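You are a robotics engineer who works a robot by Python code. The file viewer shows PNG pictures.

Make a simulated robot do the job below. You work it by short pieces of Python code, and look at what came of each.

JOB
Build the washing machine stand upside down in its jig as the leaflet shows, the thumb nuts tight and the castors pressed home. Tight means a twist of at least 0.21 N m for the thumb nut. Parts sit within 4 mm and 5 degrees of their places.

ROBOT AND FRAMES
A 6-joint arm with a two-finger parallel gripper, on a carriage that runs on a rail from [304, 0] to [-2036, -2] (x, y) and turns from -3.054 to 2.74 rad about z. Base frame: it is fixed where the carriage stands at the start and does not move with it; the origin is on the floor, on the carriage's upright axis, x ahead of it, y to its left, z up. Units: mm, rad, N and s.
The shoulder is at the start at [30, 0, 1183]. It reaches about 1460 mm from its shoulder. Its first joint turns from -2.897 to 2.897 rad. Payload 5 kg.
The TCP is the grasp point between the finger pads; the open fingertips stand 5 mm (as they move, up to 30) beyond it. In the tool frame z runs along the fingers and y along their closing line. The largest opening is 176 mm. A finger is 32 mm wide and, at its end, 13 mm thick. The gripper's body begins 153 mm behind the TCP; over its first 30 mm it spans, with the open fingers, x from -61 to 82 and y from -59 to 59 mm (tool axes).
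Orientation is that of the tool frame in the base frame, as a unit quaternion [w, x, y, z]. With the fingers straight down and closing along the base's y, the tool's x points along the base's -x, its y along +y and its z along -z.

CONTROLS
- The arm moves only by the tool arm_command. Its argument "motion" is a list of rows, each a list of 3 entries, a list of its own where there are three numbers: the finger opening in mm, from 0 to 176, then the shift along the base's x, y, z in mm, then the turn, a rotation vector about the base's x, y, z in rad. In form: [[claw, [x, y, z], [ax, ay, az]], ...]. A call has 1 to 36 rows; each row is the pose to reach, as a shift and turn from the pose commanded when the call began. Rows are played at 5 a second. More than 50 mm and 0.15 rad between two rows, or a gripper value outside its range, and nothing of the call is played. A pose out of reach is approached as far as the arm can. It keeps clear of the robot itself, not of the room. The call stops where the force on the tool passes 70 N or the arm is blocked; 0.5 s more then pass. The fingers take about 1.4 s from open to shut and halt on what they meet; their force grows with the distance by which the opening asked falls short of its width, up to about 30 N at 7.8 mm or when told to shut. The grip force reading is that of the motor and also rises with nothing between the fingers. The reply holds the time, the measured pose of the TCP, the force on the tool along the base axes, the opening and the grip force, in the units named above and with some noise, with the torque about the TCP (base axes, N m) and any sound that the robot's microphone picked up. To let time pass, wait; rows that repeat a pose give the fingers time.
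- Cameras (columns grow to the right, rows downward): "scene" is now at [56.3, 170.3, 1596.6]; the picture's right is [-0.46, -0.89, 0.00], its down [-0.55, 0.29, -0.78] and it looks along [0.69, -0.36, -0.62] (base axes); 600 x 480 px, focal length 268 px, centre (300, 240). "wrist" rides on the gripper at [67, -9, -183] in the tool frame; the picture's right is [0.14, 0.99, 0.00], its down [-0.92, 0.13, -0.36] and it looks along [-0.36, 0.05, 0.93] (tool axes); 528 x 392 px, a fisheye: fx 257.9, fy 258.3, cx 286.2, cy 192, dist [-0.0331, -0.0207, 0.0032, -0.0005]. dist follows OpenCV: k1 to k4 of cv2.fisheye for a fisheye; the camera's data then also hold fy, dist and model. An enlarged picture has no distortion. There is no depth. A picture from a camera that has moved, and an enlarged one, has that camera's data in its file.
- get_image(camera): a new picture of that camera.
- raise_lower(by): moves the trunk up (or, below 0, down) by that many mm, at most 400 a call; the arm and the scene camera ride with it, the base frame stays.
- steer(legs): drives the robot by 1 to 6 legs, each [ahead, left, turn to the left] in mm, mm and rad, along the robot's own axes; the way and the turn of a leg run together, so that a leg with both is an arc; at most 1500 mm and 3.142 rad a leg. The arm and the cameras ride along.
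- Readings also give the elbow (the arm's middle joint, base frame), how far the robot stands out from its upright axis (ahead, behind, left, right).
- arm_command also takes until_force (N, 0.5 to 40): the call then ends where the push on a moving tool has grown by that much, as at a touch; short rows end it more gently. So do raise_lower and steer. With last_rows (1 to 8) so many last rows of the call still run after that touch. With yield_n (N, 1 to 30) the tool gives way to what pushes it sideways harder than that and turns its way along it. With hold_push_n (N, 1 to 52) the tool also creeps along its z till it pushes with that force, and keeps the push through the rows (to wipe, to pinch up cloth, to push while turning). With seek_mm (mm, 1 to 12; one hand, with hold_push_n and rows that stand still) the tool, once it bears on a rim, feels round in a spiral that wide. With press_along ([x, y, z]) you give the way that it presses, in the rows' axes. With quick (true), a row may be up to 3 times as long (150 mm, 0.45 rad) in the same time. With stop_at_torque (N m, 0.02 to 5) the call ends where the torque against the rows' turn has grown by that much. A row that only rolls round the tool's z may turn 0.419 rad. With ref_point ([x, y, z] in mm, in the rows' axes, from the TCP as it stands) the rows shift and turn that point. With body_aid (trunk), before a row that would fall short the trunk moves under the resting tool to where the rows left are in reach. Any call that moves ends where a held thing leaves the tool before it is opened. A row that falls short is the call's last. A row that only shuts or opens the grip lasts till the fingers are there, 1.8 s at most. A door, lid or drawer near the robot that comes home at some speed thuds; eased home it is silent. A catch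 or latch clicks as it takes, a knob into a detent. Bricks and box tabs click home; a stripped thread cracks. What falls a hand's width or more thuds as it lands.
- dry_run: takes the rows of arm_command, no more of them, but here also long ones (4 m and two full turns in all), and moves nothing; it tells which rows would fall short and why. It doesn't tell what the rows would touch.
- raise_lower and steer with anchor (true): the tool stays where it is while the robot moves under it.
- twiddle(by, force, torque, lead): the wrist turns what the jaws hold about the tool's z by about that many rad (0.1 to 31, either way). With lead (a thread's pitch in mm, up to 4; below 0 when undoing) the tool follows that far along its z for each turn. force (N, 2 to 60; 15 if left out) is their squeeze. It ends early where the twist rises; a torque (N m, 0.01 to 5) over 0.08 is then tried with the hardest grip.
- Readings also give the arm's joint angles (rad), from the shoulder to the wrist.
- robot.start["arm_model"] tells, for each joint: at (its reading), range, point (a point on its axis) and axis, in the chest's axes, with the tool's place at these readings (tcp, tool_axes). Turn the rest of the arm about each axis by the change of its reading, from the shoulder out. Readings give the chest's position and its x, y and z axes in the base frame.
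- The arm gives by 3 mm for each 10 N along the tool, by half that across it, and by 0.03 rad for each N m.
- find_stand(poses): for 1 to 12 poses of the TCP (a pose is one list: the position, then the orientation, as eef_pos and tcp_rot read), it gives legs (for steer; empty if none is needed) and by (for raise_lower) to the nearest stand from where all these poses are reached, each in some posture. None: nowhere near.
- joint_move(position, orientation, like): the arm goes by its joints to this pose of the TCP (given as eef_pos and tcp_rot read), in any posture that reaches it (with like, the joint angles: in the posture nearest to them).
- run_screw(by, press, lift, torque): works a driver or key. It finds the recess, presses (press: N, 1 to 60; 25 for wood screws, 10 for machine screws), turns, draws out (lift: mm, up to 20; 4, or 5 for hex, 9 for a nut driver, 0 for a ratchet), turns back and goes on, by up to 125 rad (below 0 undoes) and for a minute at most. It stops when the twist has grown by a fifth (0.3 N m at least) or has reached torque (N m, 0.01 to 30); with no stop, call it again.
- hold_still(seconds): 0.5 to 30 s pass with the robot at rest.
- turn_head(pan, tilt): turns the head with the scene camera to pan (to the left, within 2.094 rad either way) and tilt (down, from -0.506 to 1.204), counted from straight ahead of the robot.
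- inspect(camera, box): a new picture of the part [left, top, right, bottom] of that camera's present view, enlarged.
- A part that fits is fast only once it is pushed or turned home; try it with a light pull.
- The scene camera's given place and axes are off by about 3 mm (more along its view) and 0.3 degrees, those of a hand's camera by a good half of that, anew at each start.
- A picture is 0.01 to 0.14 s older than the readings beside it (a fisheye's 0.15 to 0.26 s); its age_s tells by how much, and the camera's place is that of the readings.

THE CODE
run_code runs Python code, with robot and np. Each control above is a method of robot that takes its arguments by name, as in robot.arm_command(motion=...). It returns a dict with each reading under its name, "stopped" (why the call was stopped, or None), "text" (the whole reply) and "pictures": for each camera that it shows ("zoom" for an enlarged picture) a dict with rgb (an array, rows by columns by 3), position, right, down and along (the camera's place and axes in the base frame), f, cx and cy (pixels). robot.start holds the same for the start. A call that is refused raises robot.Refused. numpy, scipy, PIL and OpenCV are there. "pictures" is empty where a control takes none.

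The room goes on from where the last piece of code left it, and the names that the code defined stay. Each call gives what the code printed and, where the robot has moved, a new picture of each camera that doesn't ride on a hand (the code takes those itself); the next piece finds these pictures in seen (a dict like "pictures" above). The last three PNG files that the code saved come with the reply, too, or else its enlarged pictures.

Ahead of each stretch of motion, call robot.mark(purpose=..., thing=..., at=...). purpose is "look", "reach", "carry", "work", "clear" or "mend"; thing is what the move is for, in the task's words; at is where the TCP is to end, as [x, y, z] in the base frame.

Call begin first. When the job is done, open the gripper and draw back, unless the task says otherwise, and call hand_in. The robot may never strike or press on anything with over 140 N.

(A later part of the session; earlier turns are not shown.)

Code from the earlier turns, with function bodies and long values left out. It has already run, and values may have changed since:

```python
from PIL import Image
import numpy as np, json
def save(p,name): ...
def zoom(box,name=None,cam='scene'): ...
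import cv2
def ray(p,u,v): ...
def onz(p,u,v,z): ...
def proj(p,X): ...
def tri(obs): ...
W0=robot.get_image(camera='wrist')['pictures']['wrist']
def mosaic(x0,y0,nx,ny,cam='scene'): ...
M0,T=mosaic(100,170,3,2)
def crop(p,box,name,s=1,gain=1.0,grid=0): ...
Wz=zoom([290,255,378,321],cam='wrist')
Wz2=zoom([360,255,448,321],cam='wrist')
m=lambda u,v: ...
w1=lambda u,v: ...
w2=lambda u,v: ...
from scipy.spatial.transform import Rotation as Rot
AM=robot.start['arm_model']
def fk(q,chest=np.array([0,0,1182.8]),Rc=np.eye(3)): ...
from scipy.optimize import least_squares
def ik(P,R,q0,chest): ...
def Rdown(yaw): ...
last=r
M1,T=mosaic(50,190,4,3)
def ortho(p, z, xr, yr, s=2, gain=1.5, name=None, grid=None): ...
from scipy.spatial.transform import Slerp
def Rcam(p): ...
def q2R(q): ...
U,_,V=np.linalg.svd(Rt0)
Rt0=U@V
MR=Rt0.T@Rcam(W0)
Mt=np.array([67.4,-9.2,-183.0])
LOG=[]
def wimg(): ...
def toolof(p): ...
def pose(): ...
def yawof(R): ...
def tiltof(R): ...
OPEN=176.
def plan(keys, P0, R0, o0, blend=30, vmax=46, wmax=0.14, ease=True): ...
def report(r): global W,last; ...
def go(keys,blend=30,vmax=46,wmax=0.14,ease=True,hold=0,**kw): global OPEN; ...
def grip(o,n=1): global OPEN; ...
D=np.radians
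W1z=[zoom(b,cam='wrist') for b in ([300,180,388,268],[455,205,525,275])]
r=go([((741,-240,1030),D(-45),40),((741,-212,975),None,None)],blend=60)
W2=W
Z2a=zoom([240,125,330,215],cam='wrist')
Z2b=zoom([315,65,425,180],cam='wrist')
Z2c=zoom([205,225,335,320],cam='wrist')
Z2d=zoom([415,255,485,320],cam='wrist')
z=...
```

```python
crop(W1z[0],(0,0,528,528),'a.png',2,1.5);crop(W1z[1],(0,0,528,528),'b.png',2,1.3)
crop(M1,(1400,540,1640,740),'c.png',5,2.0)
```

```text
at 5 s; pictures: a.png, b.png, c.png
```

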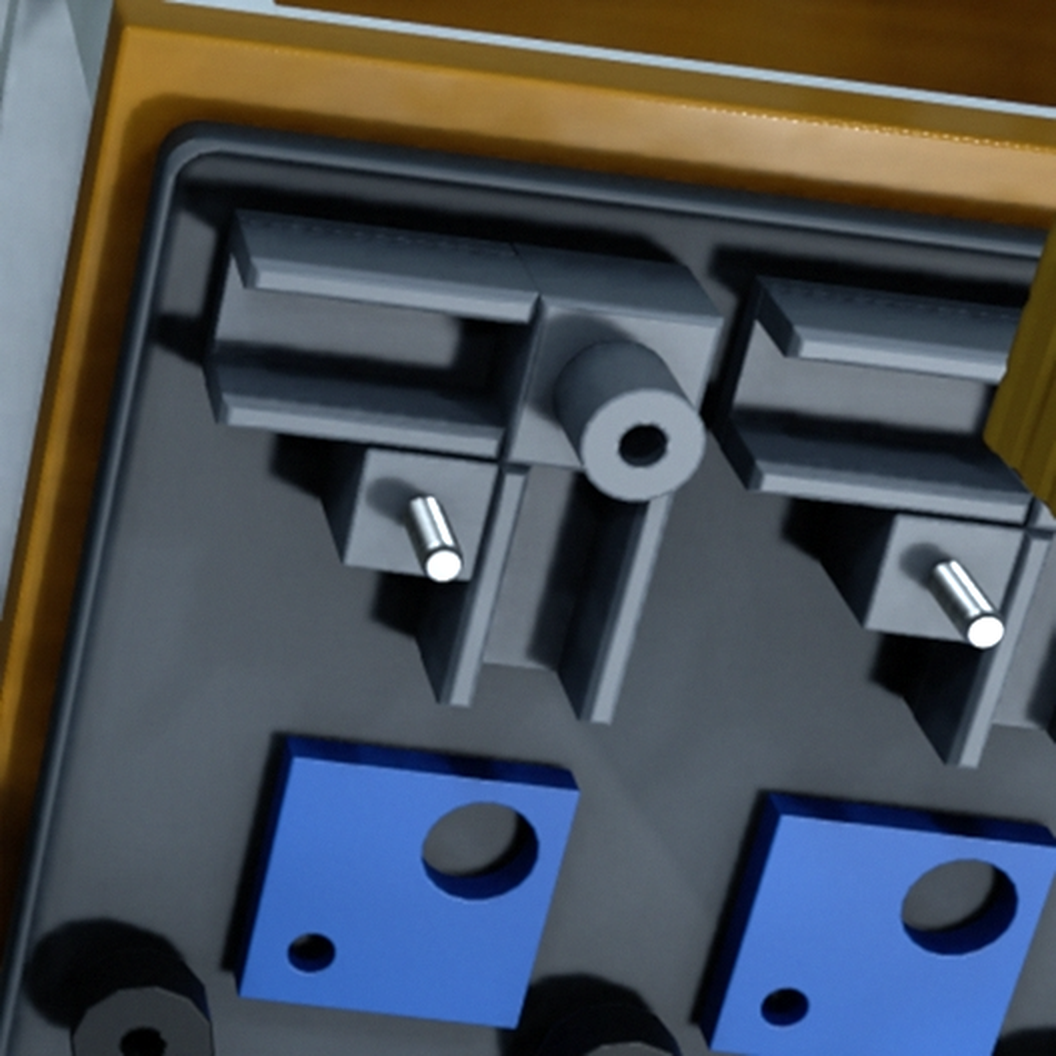

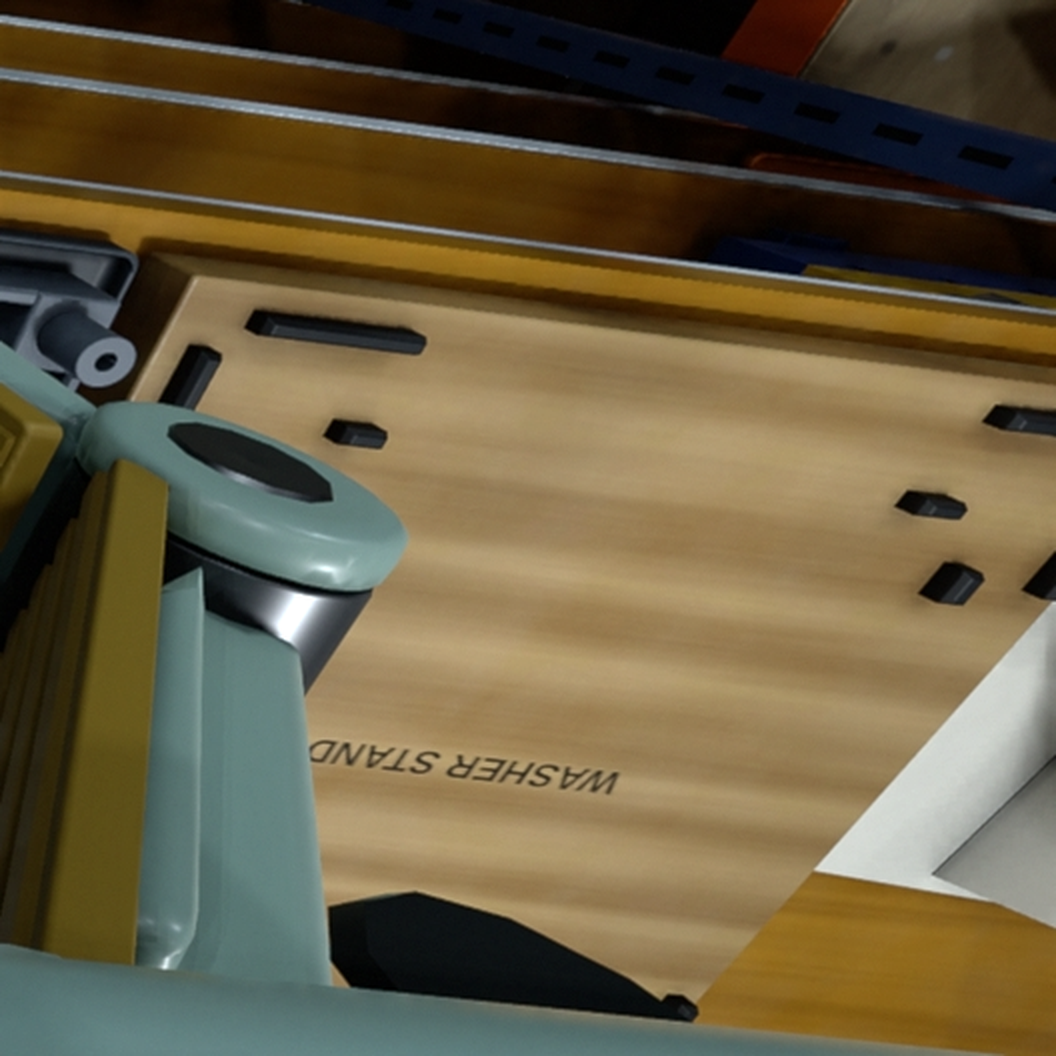

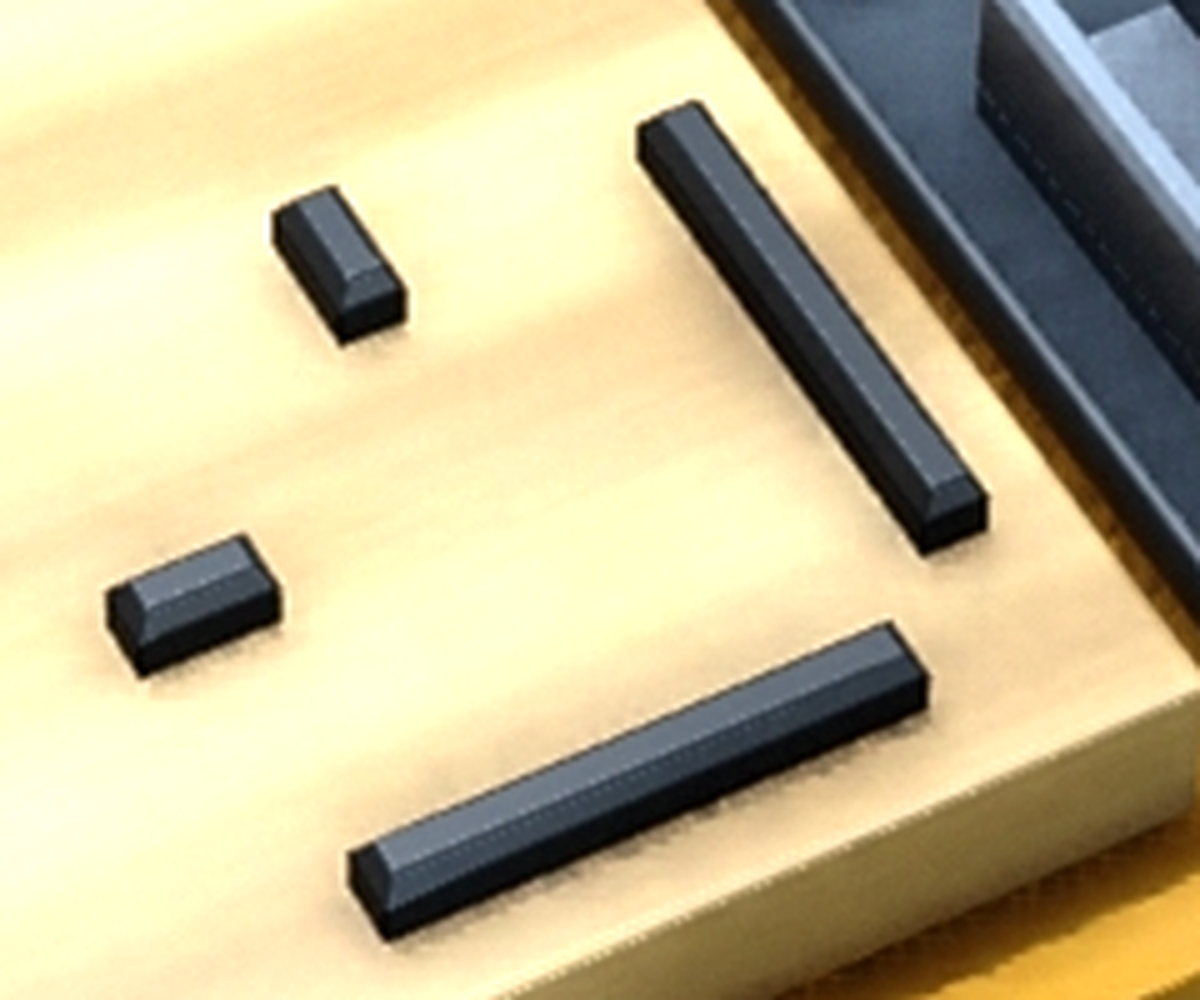

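```python
OBS=[]
def ob(cam,p,d,off=(0,0),s=2):
    for n,(u,v) in d.items(): OBS.append((cam,{k:p[k] for k in p if k!='rgb'},n,off[0]+u/s,off[1]+v/s))
ob('s',M0,dict(Ab=(270,521),As=(305,448),Bb=(532,430),Bs=(557,361),Cb=(776,345),Cs=(794,281),Db=(1005,264),Ds=(1017,204),pAb=(107,420),pAs=(144,351),pBb=(352,340),pBs=(381,274),pCb=(582,263),pCs=(604,202),pDb=(798,192),pDs=(814,135),nA=(199,274),nB=(431,201),nC=(650,132),nD=(855,67)),(1100,250))
ob('s',M1,dict(Ab=(571,1056),As=(599,961),Bb=(856,937),Bs=(874,850),Cb=(1120,828),Cs=(1128,747),Db=(1364,725),Ds=(1362,653),pAb=(358,903),pAs=(391,819),pBb=(622,802),pBs=(647,722),pCb=(870,707),pCs=(886,632),pDb=(1099,619),pDs=(1111,549),nA=(450,727),nB=(699,635),nC=(932,550),nD=(1151,469)),(1400,50))
ob('s',M1,dict(NRs1=(195,571),NRs2=(341,234),NRl1a=(897,650),NRl1b=(391,874),NRl2a=(936,487),NRl2b=(669,112)),(1400,540),5)
ob('w',Wz,dict(Db=(496,466),Ds=(332,552),Cb=(959,519),Cs=(788,602),pDb=(382,717)))
ob('w',Wz2,dict(Cb=(150,422),Bb=(481,460),Bs=(351,520),Ab=(807,495),As=(672,555),pAb=(608,662),pAs=(495,716),pBb=(320,631),pBs=(209,686),nA=(398,775),nB=(111,745)))
ob('w',W1z[0],dict(Db=(643,444),Ds=(443,565),Cs=(986,630),pDb=(480,850),pDs=(311,952),pCb=(959,907),pCs=(785,1006),nD=(143,1043)))
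ob('w',W1z[1],dict(Ab=(106,361)))
ob('w',Z2a,dict(Ab=(536,464),As=(474,869)))
ob('w',Z2b,dict(NRs1=(732.5,470.5),NRs2=(619.8,833.5),NRl1a=(181,511),NRl1b=(579,212),NRl2a=(152,659),NRl2b=(376,988)))
ob('w',Z2c,dict(pBb=(617,370),pBs=(591,539),pCb=(232,613),pCs=(221,764),nA=(928,475),nB=(518,717)))
E={'w':np.zeros(6),'s':np.zeros(6)}
def corr(p,cam,e=None):
    e=E[cam] if e is None else e
    R=Rcam(p);q=dict(p);q['position']=np.array(p['position'])+R@e[:3];R=R@Rot.from_rotvec(e[3:]).as_matrix()
    q['right'],q['down'],q['along']=R[:,0],R[:,1],R[:,2];return q
cw=lambda p:corr(p,'w'); cs=lambda p:corr(p,'s')
def bundle(verbose=True):
    global LM
    names=sorted({o[2] for o in OBS if sum(1 for k in OBS if k[2]==o[2])>1})
    X0=np.array([tri([(corr(p,c),u,v) for c,p,n,u,v in OBS if n==k])[0] for k in names])
    O=[o for o in OBS if o[2] in names]
    Rc=np.array([Rcam(o[1]) for o in O]);Pc=np.array([o[1]['position'] for o in O]);isw=np.array([o[0]=='w' for o in O]);ix=np.array([names.index(o[2]) for o in O])
    xy=np.array([[(o[3]-o[1]['cx'])/o[1]['f'],(o[4]-o[1]['cy'])/o[1]['f']] for o in O]);F=np.array([o[1]['f'] for o in O])
    def f(x):
        X=x[12:].reshape(-1,3)[ix];c=np.einsum('nji,nj->ni',Rc,X-Pc)
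        for k,e in ((isw,x[:6]),(~isw,x[6:12])): c[k]=(c[k]-e[:3])@Rot.from_rotvec(e[3:]).as_matrix()
        res=(c[:,:2]/c[:,2:]-xy)*F[:,None]/0.6
        return np.r_[res.ravel(),x[:3]/1.7,x[3:6]/D(.17),x[6:9]/3.5,x[9:12]/D(.3)]
    s=least_squares(f,np.r_[E['w'],E['s'],X0.ravel()],x_scale=np.r_[[1,1,1,.003,.003,.003]*2,np.ones(X0.size)],loss='soft_l1',f_scale=2)
    E['w'],E['s']=s.x[:6],s.x[6:12];LM=dict(zip(names,s.x[12:].reshape(-1,3)))
    sd=np.sqrt(np.diag(np.linalg.inv(s.jac.T@s.jac)));res=s.fun[:-12].reshape(-1,2)*.6
    for k,i in (('w',0),('s',6)): print(k,E[k][:3],np.degrees(E[k][3:]),'sd',sd[i:i+3],np.degrees(sd[i+3:i+6]))
    print('rms px',np.sqrt((res**2).mean()),[(O[i][0],O[i][2],res[i].round(1).tolist()) for i in np.argsort(-np.abs(res).max(1))[:4]])
    if verbose:
        for k in names: print(k,LM[k])
bundle()
def intool(p,u,v,axis,val):
    P,R=toolof(p);o,d=ray(cw(p),u,v);o=R.T@(o-P);d=R.T@d;return o+d*(val-o[axis])/d[axis]
for u,v,y in [(312,382,-20),(845,462,20),(778,838,20),(266,762,-20)]:
    print(intool(Z2a,u/2,v/2,1,y),intool(Z2a,u/2,v/2,0,16 if v<600 else -16))
```

```text
w [-1.34 -6.79 -2.6 ] [-0.68  0.26 -0.15] sd [1.05 1.25 2.07] [0.07 0.11 0.05]
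s [0.21 5.27 0.44] [0.33 0.03 0.03] sd [1.93 2.13 1.74] [0.08 0.1  0.08]
rms px 0.5574878889383604 [('s', 'NRl1b', [-4.1, -0.8]), ('s', 'NRl1a', [-2.7, -0.4]), ('w', 'Ab', [-0.2, 1.2]), ('s', 'Ds', [-0.8, 1.1])]
Ab [ 736.98 -210.76  903.06]
As [ 765.82 -239.84  901.45]
Bb [ 737.42 -310.98  902.82]
Bs [ 766.66 -339.79  900.88]
Cb [ 737.58 -411.08  902.5 ]
Cs [ 767.02 -439.86  900.62]
Db [ 737.98 -511.38  902.24]
Ds [ 767.9  -540.1   899.79]
NRl1a [ 724.32 -132.78  881.2 ]
NRl1b [724.31 -69.01 880.64]
NRl2a [ 738.47 -147.48  885.32]
NRl2b [ 800.28 -146.91  887.62]
NRs1 [765.62 -68.69 885.44]
NRs2 [ 802.19 -105.2   885.61]
nA [ 897.04 -268.4   876.99]
nB [ 897.6  -368.36  876.95]
nC [ 897.94 -468.32  876.43]
nD [ 898.94 -568.49  876.26]
pAb [ 849.06 -206.33  866.04]
pAs [ 877.86 -235.31  866.15]
pBb [ 849.29 -306.34  865.64]
pBs [ 878.6  -335.52  865.7 ]
pCb [ 850.11 -406.48  865.47]
pCs [ 879.08 -435.44  865.97]
pDb [ 850.8  -506.64  864.73]
pDs [ 879.75 -535.69  865.34]
[ 21.93 -20.    20.61] [ 16.   -20.96  43.61]
[19.24 20.   29.49] [16.   21.85 41.97]
[-10.87  20.    27.39] [-16.    21.9   40.04]
[ -6.47 -20.    18.11] [-16.  -21.   41.8]
at 5 s; pictures: none, as the robot has not moved
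```

```python
Ew_bad=E['w'].copy();E['w']=np.zeros(6);E['s']=np.zeros(6)
for u,v,y in [(312,382,-20),(845,462,20),(778,838,20),(266,762,-20)]:
    print(intool(Z2a,u/2,v/2,1,y),intool(Z2a,u/2,v/2,0,16 if v<600 else -16))
def vid(o): return o[0]+'%d'%o[1]['position'][0]
for n in ['Ab','As','pBb','pBs','pCb','pCs','nA','nB','Db','pDb','NRs1','NRs2']:
    oo=[o for o in OBS if o[2]==n]
    ww=[(o[1],o[3],o[4]) for o in oo if o[0]=='w'];ss=[(o[1],o[3],o[4]) for o in oo if o[0]=='s']
    z={'A':898,'D':898,'p':859,'n':870,'N':879}[n[0]]
    print(n,[(vid(o),onz(o[1],o[3],o[4],z)[:2].round(1).tolist()) for o in oo], tri(ww) if len(ww)>1 else '', tri(ss)[0] if len(ss)>1 else '')
print(W0['dist'],W0['f'],W0['fy'])
```

```text
[ 11.37 -20.    45.09] [ 16.   -19.11  26.25]
[16.39 20.   22.61] [16.   20.23 24.21]
[-12.96  20.    21.68] [-16.    21.1   29.41]
[-19.45 -20.    40.22] [-16.   -19.57  31.36]
Ab [('s56', [742.1, -212.5]), ('s238', [741.0, -213.0]), ('w357', [738.7, -214.0]), ('w537', [740.9, -211.0]), ('w687', [741.4, -213.9])] (array([ 740.22, -213.19,  898.55]), [1.5, 1.1, 1.2]) [ 737.57 -210.21  902.67]
As [('s56', [769.0, -240.5]), ('s238', [768.5, -240.6]), ('w357', [766.6, -244.7]), ('w687', [769.8, -243.0])] (array([ 769.43, -242.98,  896.27]), [1.0, 1.0]) [ 767.14 -239.45  899.81]
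pBb [('s56', [854.6, -308.6]), ('s238', [854.7, -309.5]), ('w357', [851.5, -308.9]), ('w687', [854.2, -311.0])] (array([ 852.08, -309.69,  860.22]), [1.3, 1.3]) [ 853.74 -308.4   859.99]
pBs [('s56', [884.5, -338.3]), ('s238', [883.6, -338.7]), ('w357', [880.8, -338.3]), ('w687', [883.6, -340.4])] (array([ 881.3 , -338.92,  860.22]), [1.3, 1.3]) [ 879.41 -335.26  863.64]
pCb [('s56', [855.2, -409.6]), ('s238', [854.6, -410.4]), ('w537', [854.5, -406.7]), ('w687', [854.0, -411.7])] (array([ 852.03, -408.8 ,  862.63]), [0.0, 0.0]) [ 851.31 -407.04  862.75]
pCs [('s56', [884.5, -438.7]), ('s238', [883.7, -439.2]), ('w537', [883.6, -435.7]), ('w687', [883.4, -441.5])] (array([ 880.71, -437.79,  863.  ]), [0.0, 0.0]) [ 880.04 -435.55  863.11]
nA [('s56', [903.5, -270.4]), ('s238', [902.3, -271.4]), ('w357', [899.5, -271.5]), ('w687', [903.1, -272.8])] (array([ 900.65, -271.8 ,  870.86]), [1.5, 1.5]) [ 896.1  -266.89  876.61]
nB [('s56', [903.5, -371.0]), ('s238', [902.7, -371.9]), ('w357', [899.3, -370.9]), ('w687', [903.2, -374.1])] (array([ 899.84, -371.68,  871.72]), [1.7, 1.7]) [ 898.29 -367.95  874.66]
Db [('s56', [742.0, -513.9]), ('s238', [741.5, -515.1]), ('w357', [739.5, -513.1]), ('w537', [741.2, -511.6])] (array([ 742.54, -511.16,  894.87]), [0.7, 0.7]) [ 738.37 -510.53  902.03]
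pDb [('s56', [855.0, -509.8]), ('s238', [854.6, -510.0]), ('w357', [852.1, -509.0]), ('w537', [854.4, -507.3])] (array([ 857.29, -506.44,  854.3 ]), [0.8, 0.8]) [ 852.78 -507.97  861.12]
NRs1 [('s238', [771.1, -69.9]), ('w687', [771.2, -69.0])]  
NRs2 [('s238', [808.0, -106.8]), ('w687', [808.2, -106.6])]  
[-0.03 -0.02  0.   -0.  ] 257.9 258.3
at 5 s; pictures: none, as the robot has not moved
```

```python
OBS0=list(OBS)
OBS=[o for o in OBS if vid(o)!='w357' and not(o[0]=='s' and o[2].startswith('NRl'))]
bundle()
for u,v,y in [(312,382,-20),(845,462,20),(778,838,20),(266,762,-20)]:
    print(intool(Z2a,u/2,v/2,1,y),intool(Z2a,u/2,v/2,0,15.5 if v<600 else -15.5),intool(Z2a,u/2,v/2,2,28))
```

```text
w [-0.05 -1.42 -0.88] [-0.08  0.01  0.  ] sd [1.06 1.34 1.57] [0.12 0.1  0.09]
s [-0.61  0.29  1.8 ] [0.07 0.11 0.09] sd [2.32 1.96 1.85] [0.11 0.11 0.11]
rms px 0.2854562918750519 [('s', 'Ds', [0.4, -1.2]), ('w', 'Ab', [-0.0, 1.1]), ('s', 'Ds', [-1.1, 0.4]), ('s', 'As', [0.6, -0.3])]
Ab [ 739.87 -212.73  900.7 ]
As [ 768.83 -242.16  898.52]
Bb [ 739.64 -313.16  900.8 ]
Bs [ 766.3  -339.96  901.45]
Cb [ 738.37 -412.22  901.83]
Cs [ 768.11 -441.49  899.12]
Db [ 738.9  -512.73  901.42]
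Ds [ 768.59 -541.4   898.69]
NRs1 [768.85 -69.83 883.71]
NRs2 [ 805.46 -106.71  883.49]
nA [ 899.68 -270.84  873.86]
nB [ 900.   -371.13  873.6 ]
nC [ 900.39 -471.46  872.87]
nD [ 899.24 -570.27  873.93]
pAb [ 854.14 -209.8   860.78]
pAs [ 880.06 -237.37  863.43]
pBb [ 851.57 -308.69  862.82]
pBs [ 880.04 -337.4   863.58]
pCb [ 851.38 -408.55  862.92]
pCs [ 880.16 -437.51  863.22]
pDb [ 851.38 -508.41  862.78]
pDs [ 880.22 -537.51  863.  ]
[ 13.62 -20.    40.94] [ 15.5  -19.64  33.34] [ 16.82 -19.39  28.  ]
[17.42 20.   23.54] [15.5  21.1  31.23] [16.31 20.64 28.  ]
[-12.12  20.    22.55] [-15.5   21.23  31.12] [-14.27  20.78  28.  ]
[-16.68 -20.    36.11] [-15.5  -19.86  33.09] [-13.51 -19.61  28.  ]
at 5 s; pictures: none, as the robot has not moved
```

```python
M1c=cs(M1);f1=lambda u,v:(M1c,1400+u/2,50+v/2)
za=lambda u,v:(cw(Z2a),u/2,v/2);zc=lambda u,v:(cw(Z2c),u/2,v/2);zb=lambda u,v:(cw(Z2b),u/2,v/2)
print('block top',tri([f1(550,1157),za(570,180)]),'bottom',tri([f1(546,1217),za(570,125)]))
print('studblock',tri([f1(652,1010),za(320,778)]),tri([f1(542,993),za(648,822)]))
print('plate B top',tri([f1(607,850),zc(633,266)]),'bot',tri([f1(605,866),zc(631,247)]))
print('plate B corners',[onz(*zc(u,v),863) for u,v in [(633,266),(812,469),(582,609),(398,421)]])
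print('block',[onz(*za(u,v),880) for u,v in [(570,180),(776,440),(508,637),(312,385)]])
print('boss',[onz(*za(u,v),901) for u,v in [(419,462),(654,464),(536,347),(536,578)]],'hole',[onz(*za(u,v),901) for u,v in [(486,464),(587,464)]])
print('stud',[onz(*za(u,v),897) for u,v in [(436,866),(517,866)]])
print('nut',[onz(*zc(u,v),873.7) for u,v in [(850,475),(1005,475),(903,475),(953,475)]])
print('plate holes',[onz(*zc(u,v),863) for u,v in [(556,370),(678,370),(566,539),(616,539)]])
print('guides',[onz(*zb(u,v),883.6) for u,v in [(165,486),(565,186),(579,212),(181,511)]],[onz(*zb(u,v),883.6) for u,v in [(126,675),(152,659),(376,988),(349,1005)]])
print('guide base',tri([(M1c,1400+388/5,540+940/5),zb(562,160)]),tri([(M1c,1400+926/5,540+554/5),zb(149,629)]))
print([onz(*zb(u,v),883.6) for u,v in [(684,490),(769,428),(781,452),(696,512)]])
```

```text
block top (array([ 723.69, -196.77,  882.68]), [0.1, 0.1]) bottom (array([ 722.44, -196.18,  858.06]), [0.5, 0.5])
studblock (array([ 756.06, -252.96,  883.92]), [0.4, 0.4]) (array([ 781.54, -230.77,  878.29]), [0.6, 0.6])
plate B top (array([ 833.72, -290.81,  865.11]), [0.3, 0.3]) bot (array([ 834.52, -291.74,  856.75]), [0.6, 0.6])
plate B corners [array([ 834.65, -291.92,  863.  ]), array([ 892.96, -292.23,  863.  ]), array([ 893.38, -350.2 ,  863.  ]), array([ 835.14, -350.15,  863.  ])]
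block [array([ 724.15, -196.92,  880.  ]), array([ 756.45, -196.04,  880.  ]), array([ 756.77, -229.26,  880.  ]), array([ 724.83, -228.8 ,  880.  ])]
boss [array([ 733.29, -221.  ,  901.  ]), array([ 746.28, -204.11,  901.  ]), array([ 731.27, -206.14,  901.  ]), array([ 748.44, -219.18,  901.  ])] hole [array([ 737.1 , -216.26,  901.  ]), array([ 742.62, -208.96,  901.  ])]
stud [array([ 766.83, -245.39,  897.  ]), array([ 771.56, -239.1 ,  897.  ])]
nut [array([ 890.92, -282.79,  873.7 ]), array([ 908.58, -259.24,  873.7 ]), array([ 896.96, -274.74,  873.7 ]), array([ 902.66, -267.14,  873.7 ])]
plate holes [array([ 844.32, -318.06,  863.  ]), array([ 858.43, -299.27,  863.  ]), array([ 877.4 , -341.74,  863.  ]), array([ 883.42, -333.71,  863.  ])]
guides [array([ 722.53, -134.38,  883.6 ]), array([723.04, -71.27, 883.6 ]), array([726.93, -71.28, 883.6 ]), array([ 726.71, -134.39,  883.6 ])] [array([ 741.  , -153.16,  883.6 ]), array([ 741.38, -148.88,  883.6 ]), array([ 804.3 , -148.44,  883.6 ]), array([ 804.16, -153.22,  883.6 ])]
guide base (array([720.18, -68.23, 876.56]), [1.0, 1.0]) (array([ 738.73, -146.56,  875.67]), [0.4, 0.4])
[array([767.15, -76.39, 883.6 ]), array([766.93, -63.19, 883.6 ]), array([770.8 , -63.27, 883.6 ]), array([770.83, -76.4 , 883.6 ])]
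at 5 s; pictures: none, as the robot has not moved
```

```python
robot.mark(purpose='reach',thing='corner block 1',at=[740,-212.7,915.5])
r=go([((740,-212.7,915.5),D(-45),36)])
r=grip(12)
Z3=zoom([235,125,335,225],cam='wrist');crop(Z3,(0,0,528,528),'a.png',2,1.6)
S3=zoom([290,240,370,304]);crop(S3,(0,0,600,480),'b.png',2,1.6)
```

```text
t 6.1 P [ 740.6  -213.22  913.91] yaw -44.79 tilt [ 0.51 -0.28] F [0.6, 0.1, 0.0] T [-0.04, 0.06, -0.02] open 36.2 grip 0.1 stop None ["joints allow a turn about the tool's z of: [2.618, -3.316]"]
t 6.8 P [ 740.33 -213.45  914.05] yaw -44.81 tilt [ 0.51 -0.32] F [-0.2, 0.7, -0.5] T [0.0, -0.03, -0.04] open 22.2 grip 27.7 stop None ['mean force: [-0.19, -0.16, 0.06]', "joints allow a turn about the tool's z of: [2.618, -3.316]"]
at 7 s; pictures: scene, a.png, b.png
```

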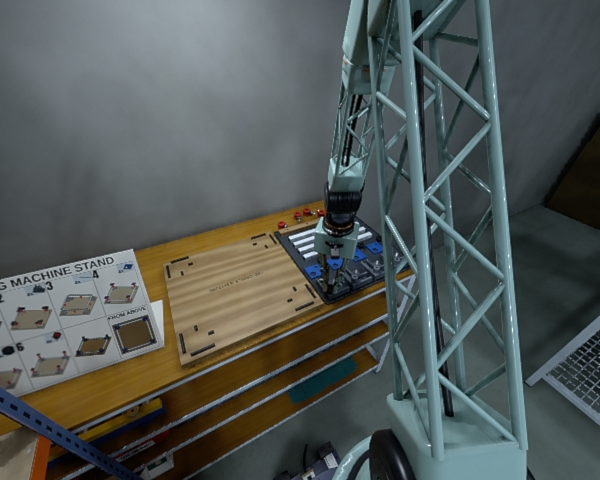

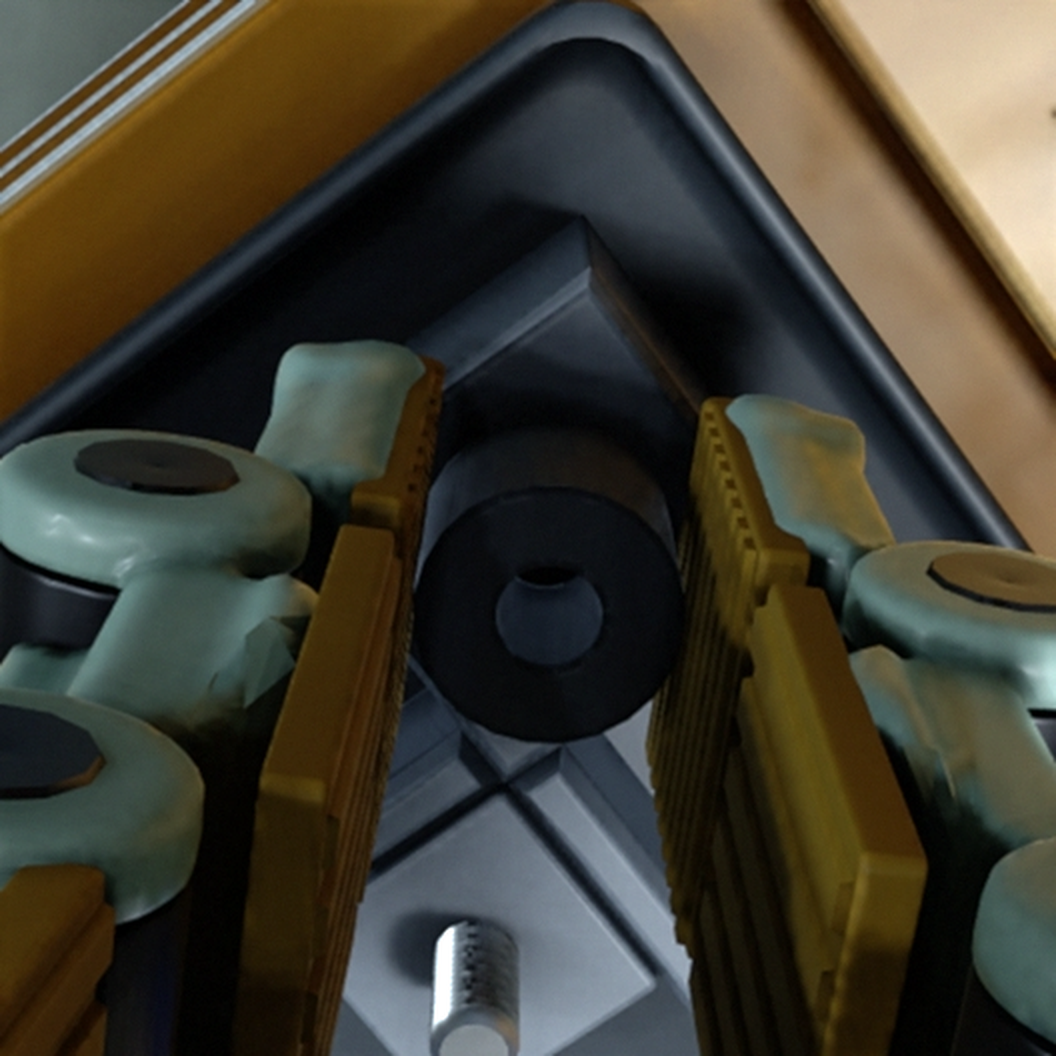

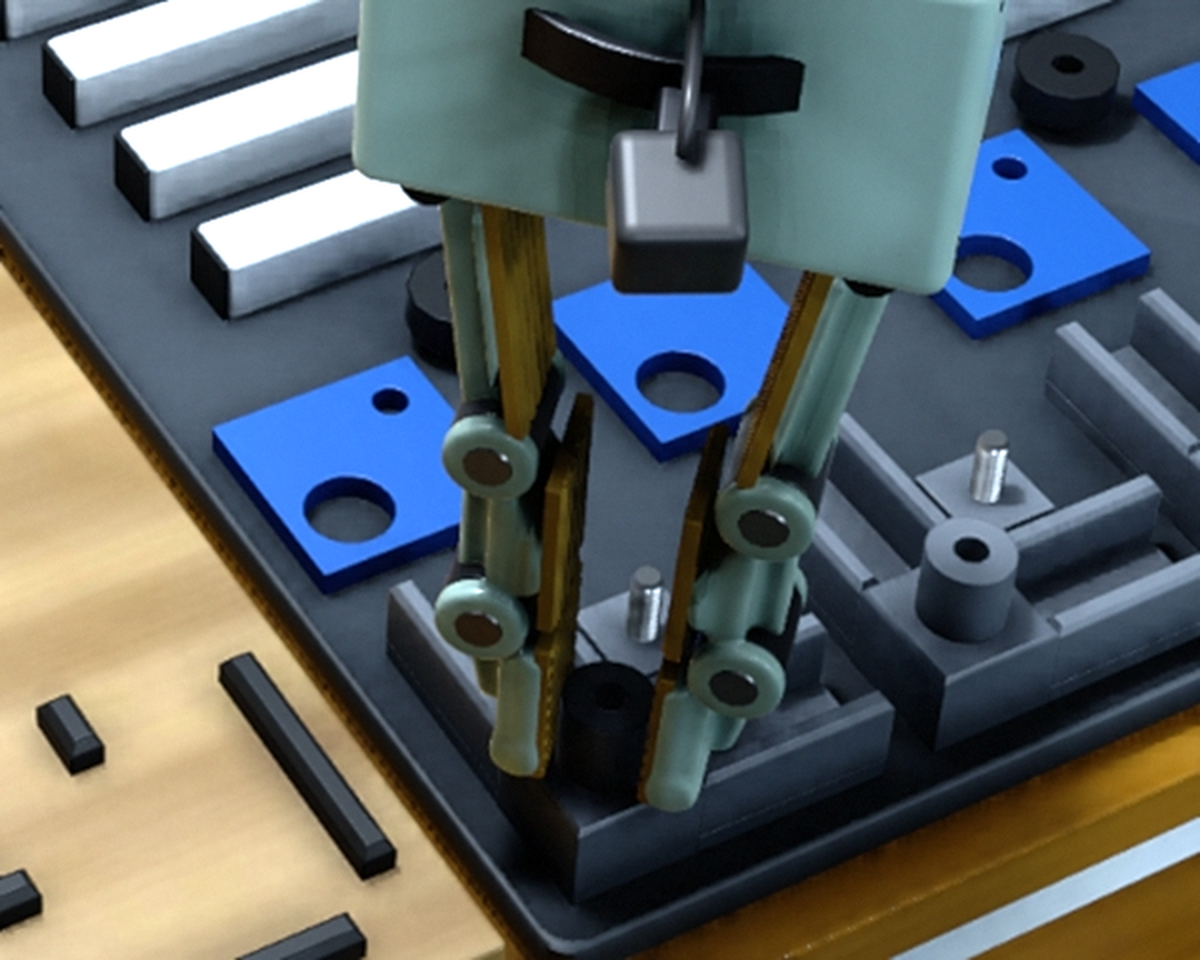

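```python
c=cw(Z3);Pg,Rg=toolof(Z3)
print('boss',onz(c,549/2,615/2,901),'stud',onz(c,474/2,1050/2,899),'corner',onz(c,590/2,280/2,882),onz(c,583/2,215/2,857),'inner',onz(c,503/2,788/2,882))
print('tips',intool(Z3,443/2,363/2,0,15.5),intool(Z3,703/2,402/2,0,15.5),intool(Z3,648/2,748/2,0,-15.5))
CMD=[np.array([739.97,-212.29,915.97]),Rot.from_rotvec(D([.35,-.13,0])).as_matrix()@Rdown(D(-44.84))]
def go(keys,blend=30,vmax=46,wmax=0.14,ease=True,hold=0,meas=False,**kw):
    global OPEN,CMD
    P0,R0=pose() if meas else CMD
    rows,o=plan(keys,P0,R0,OPEN,blend,vmax,wmax,ease)
    rows+= [rows[-1]]*hold
    while rows:
        part,rows=rows[:36],rows[36:]
        r=robot.arm_command(motion=part,**kw);OPEN=part[-1][0]
        p,q=np.array(part[-1][1]),Rot.from_rotvec(part[-1][2])
        CMD=[CMD[0]+p,q.as_matrix()@CMD[1]]
        if r['stopped']: CMD=list(pose());break
        rows=[[a,[float(v) for v in np.array(b)-p],[float(v) for v in (Rot.from_rotvec(c)*q.inv()).as_rotvec()]] for a,b,c in rows]
    report(r);P,R=toolof(W);print('   err',P-CMD[0],np.degrees(Rot.from_matrix(R@CMD[1].T).as_rotvec()));return r
Rz=lambda a:Rot.from_rotvec([0,0,a]).as_matrix()
def moved(Pg,Rg,src,dst,a): return np.array(dst,float)+Rz(a)@(Pg-np.array(src,float)),Rz(a)@Rg
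src=onz(c,549/2,615/2,901)
Pp,Rp=moved(Pg,Rg,src,[746.85,-128.8,920],D(90));print(Pp)
robot.mark(purpose='carry',thing='corner block 1',at=Pp.round().tolist())
r=go([(CMD[0]+[0,0,62],None,None),(Pp+[0,0,45],Rp,None),(Pp+[0,0,16],None,None)],blend=20)
crop(W,(0,0,528,392),'a.png',2)
Z4=zoom([195,105,375,265],cam='wrist');crop(Z4,(0,0,528,528),'b.png',2,1.4)
S4=zoom([270,260,350,324]);crop(S4,(0,0,600,480),'c.png',2,1.6)
```

```text
boss [ 739.95 -212.02  901.  ] stud [ 768.24 -241.14  899.  ] corner [ 723.87 -195.46  882.  ] [ 723.3  -194.98  857.  ] inner [ 756.02 -228.85  882.  ]
tips [ 15.5  -10.37  32.57] [15.5  11.74 31.44] [-15.5   11.8   29.61]
[ 748.27 -128.42  933.05]
t 10.5 P [ 749.39 -128.89  950.07] yaw 44.93 tilt [0.44 0.35] F [-0.5, -0.5, -0.8] T [-0.05, 0.01, 0.0] open 22.2 grip 26.9 stop None ["joints allow a turn about the tool's z of: [4.014, -1.92]"]
   err [ 1.12 -0.47  1.02] [ 0.11 -0.15 -0.26]
at 10 s; pictures: scene, a.png, b.png, c.png
```

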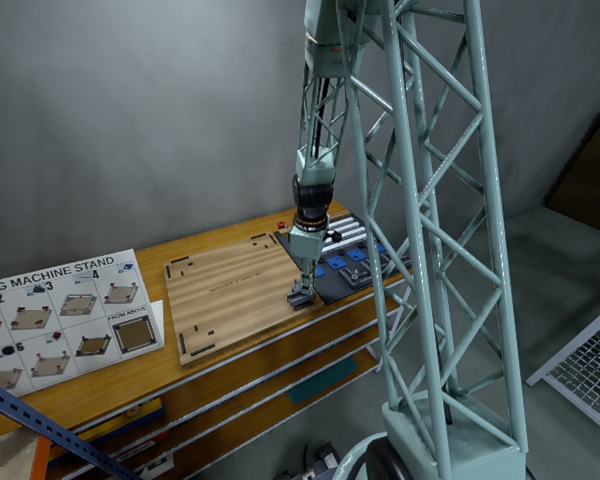

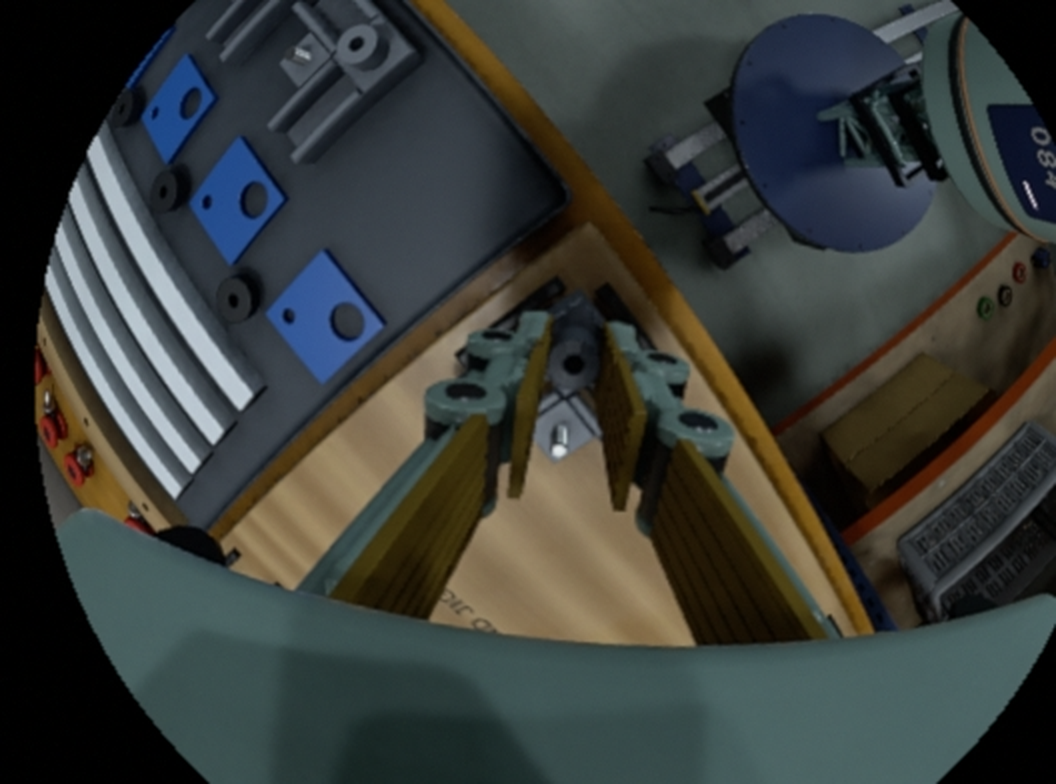

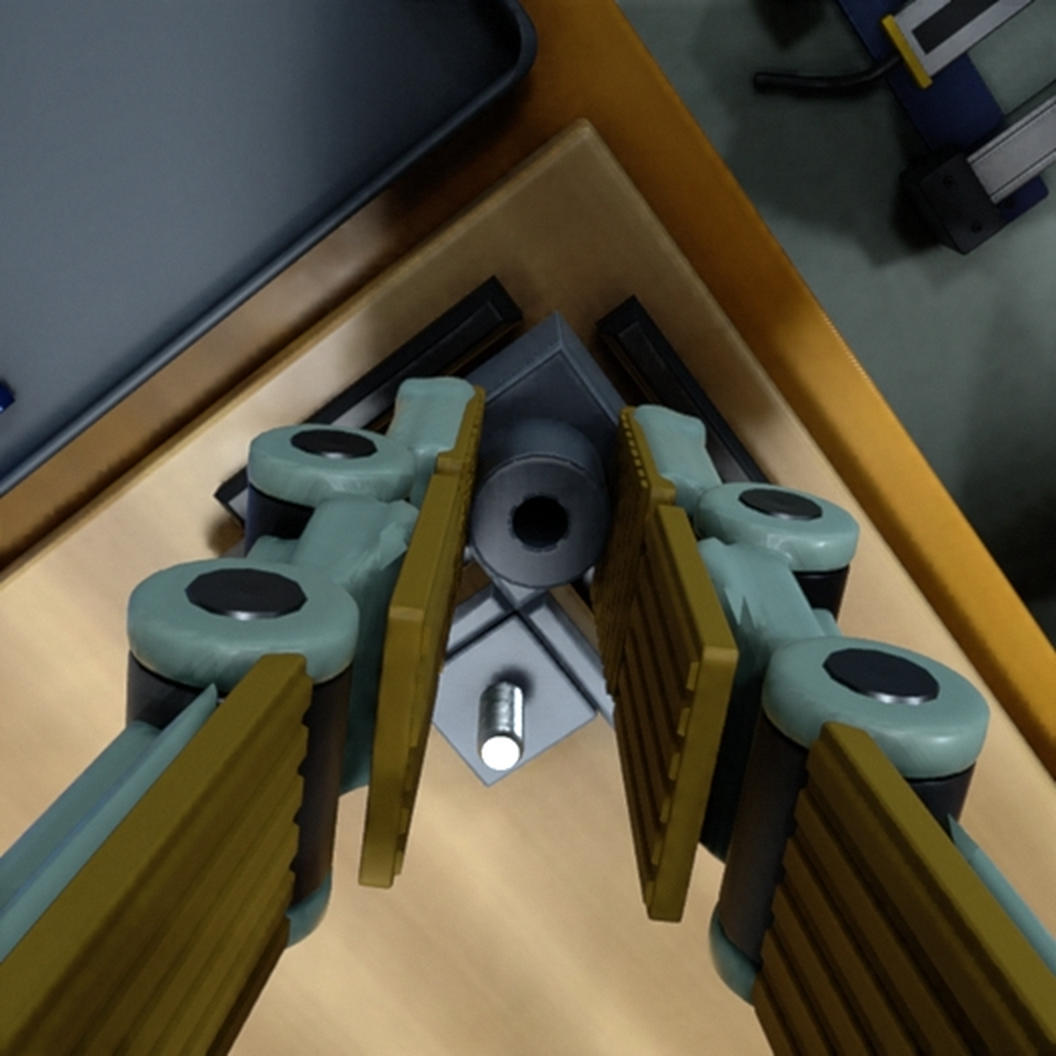

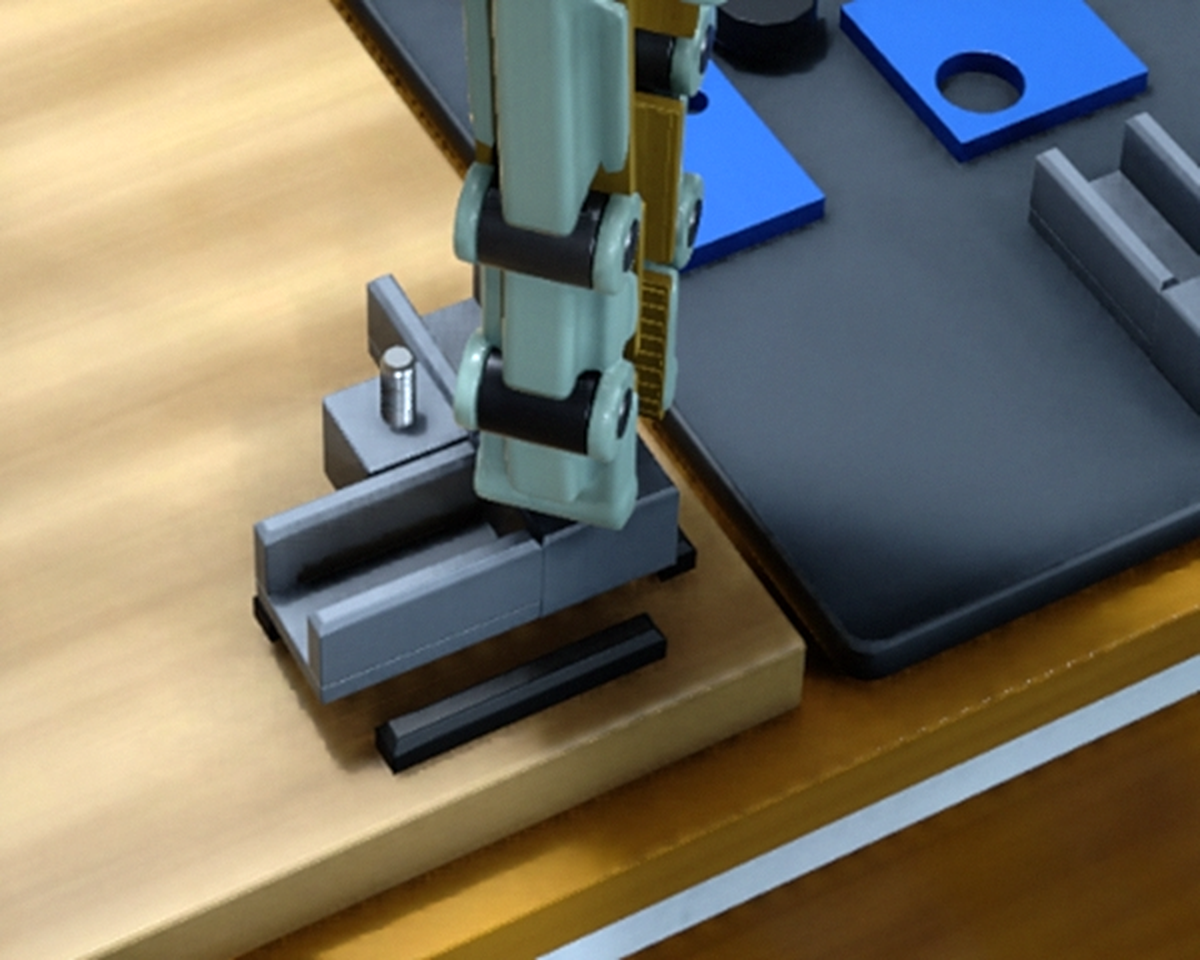

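```python
Z4b=zoom([75,60,200,200],cam='wrist');crop(Z4b,(0,0,528,528),'a.png',2,1.6)
Z4c=zoom([130,0,215,85],cam='wrist');crop(Z4c,(0,0,528,528),'b.png',2,1.6)
Z4d=zoom([235,125,335,225],cam='wrist');crop(Z4d,(0,0,528,528),'c.png',2,2.2)
```

```text
at 10 s; pictures: a.png, b.png, c.png
```

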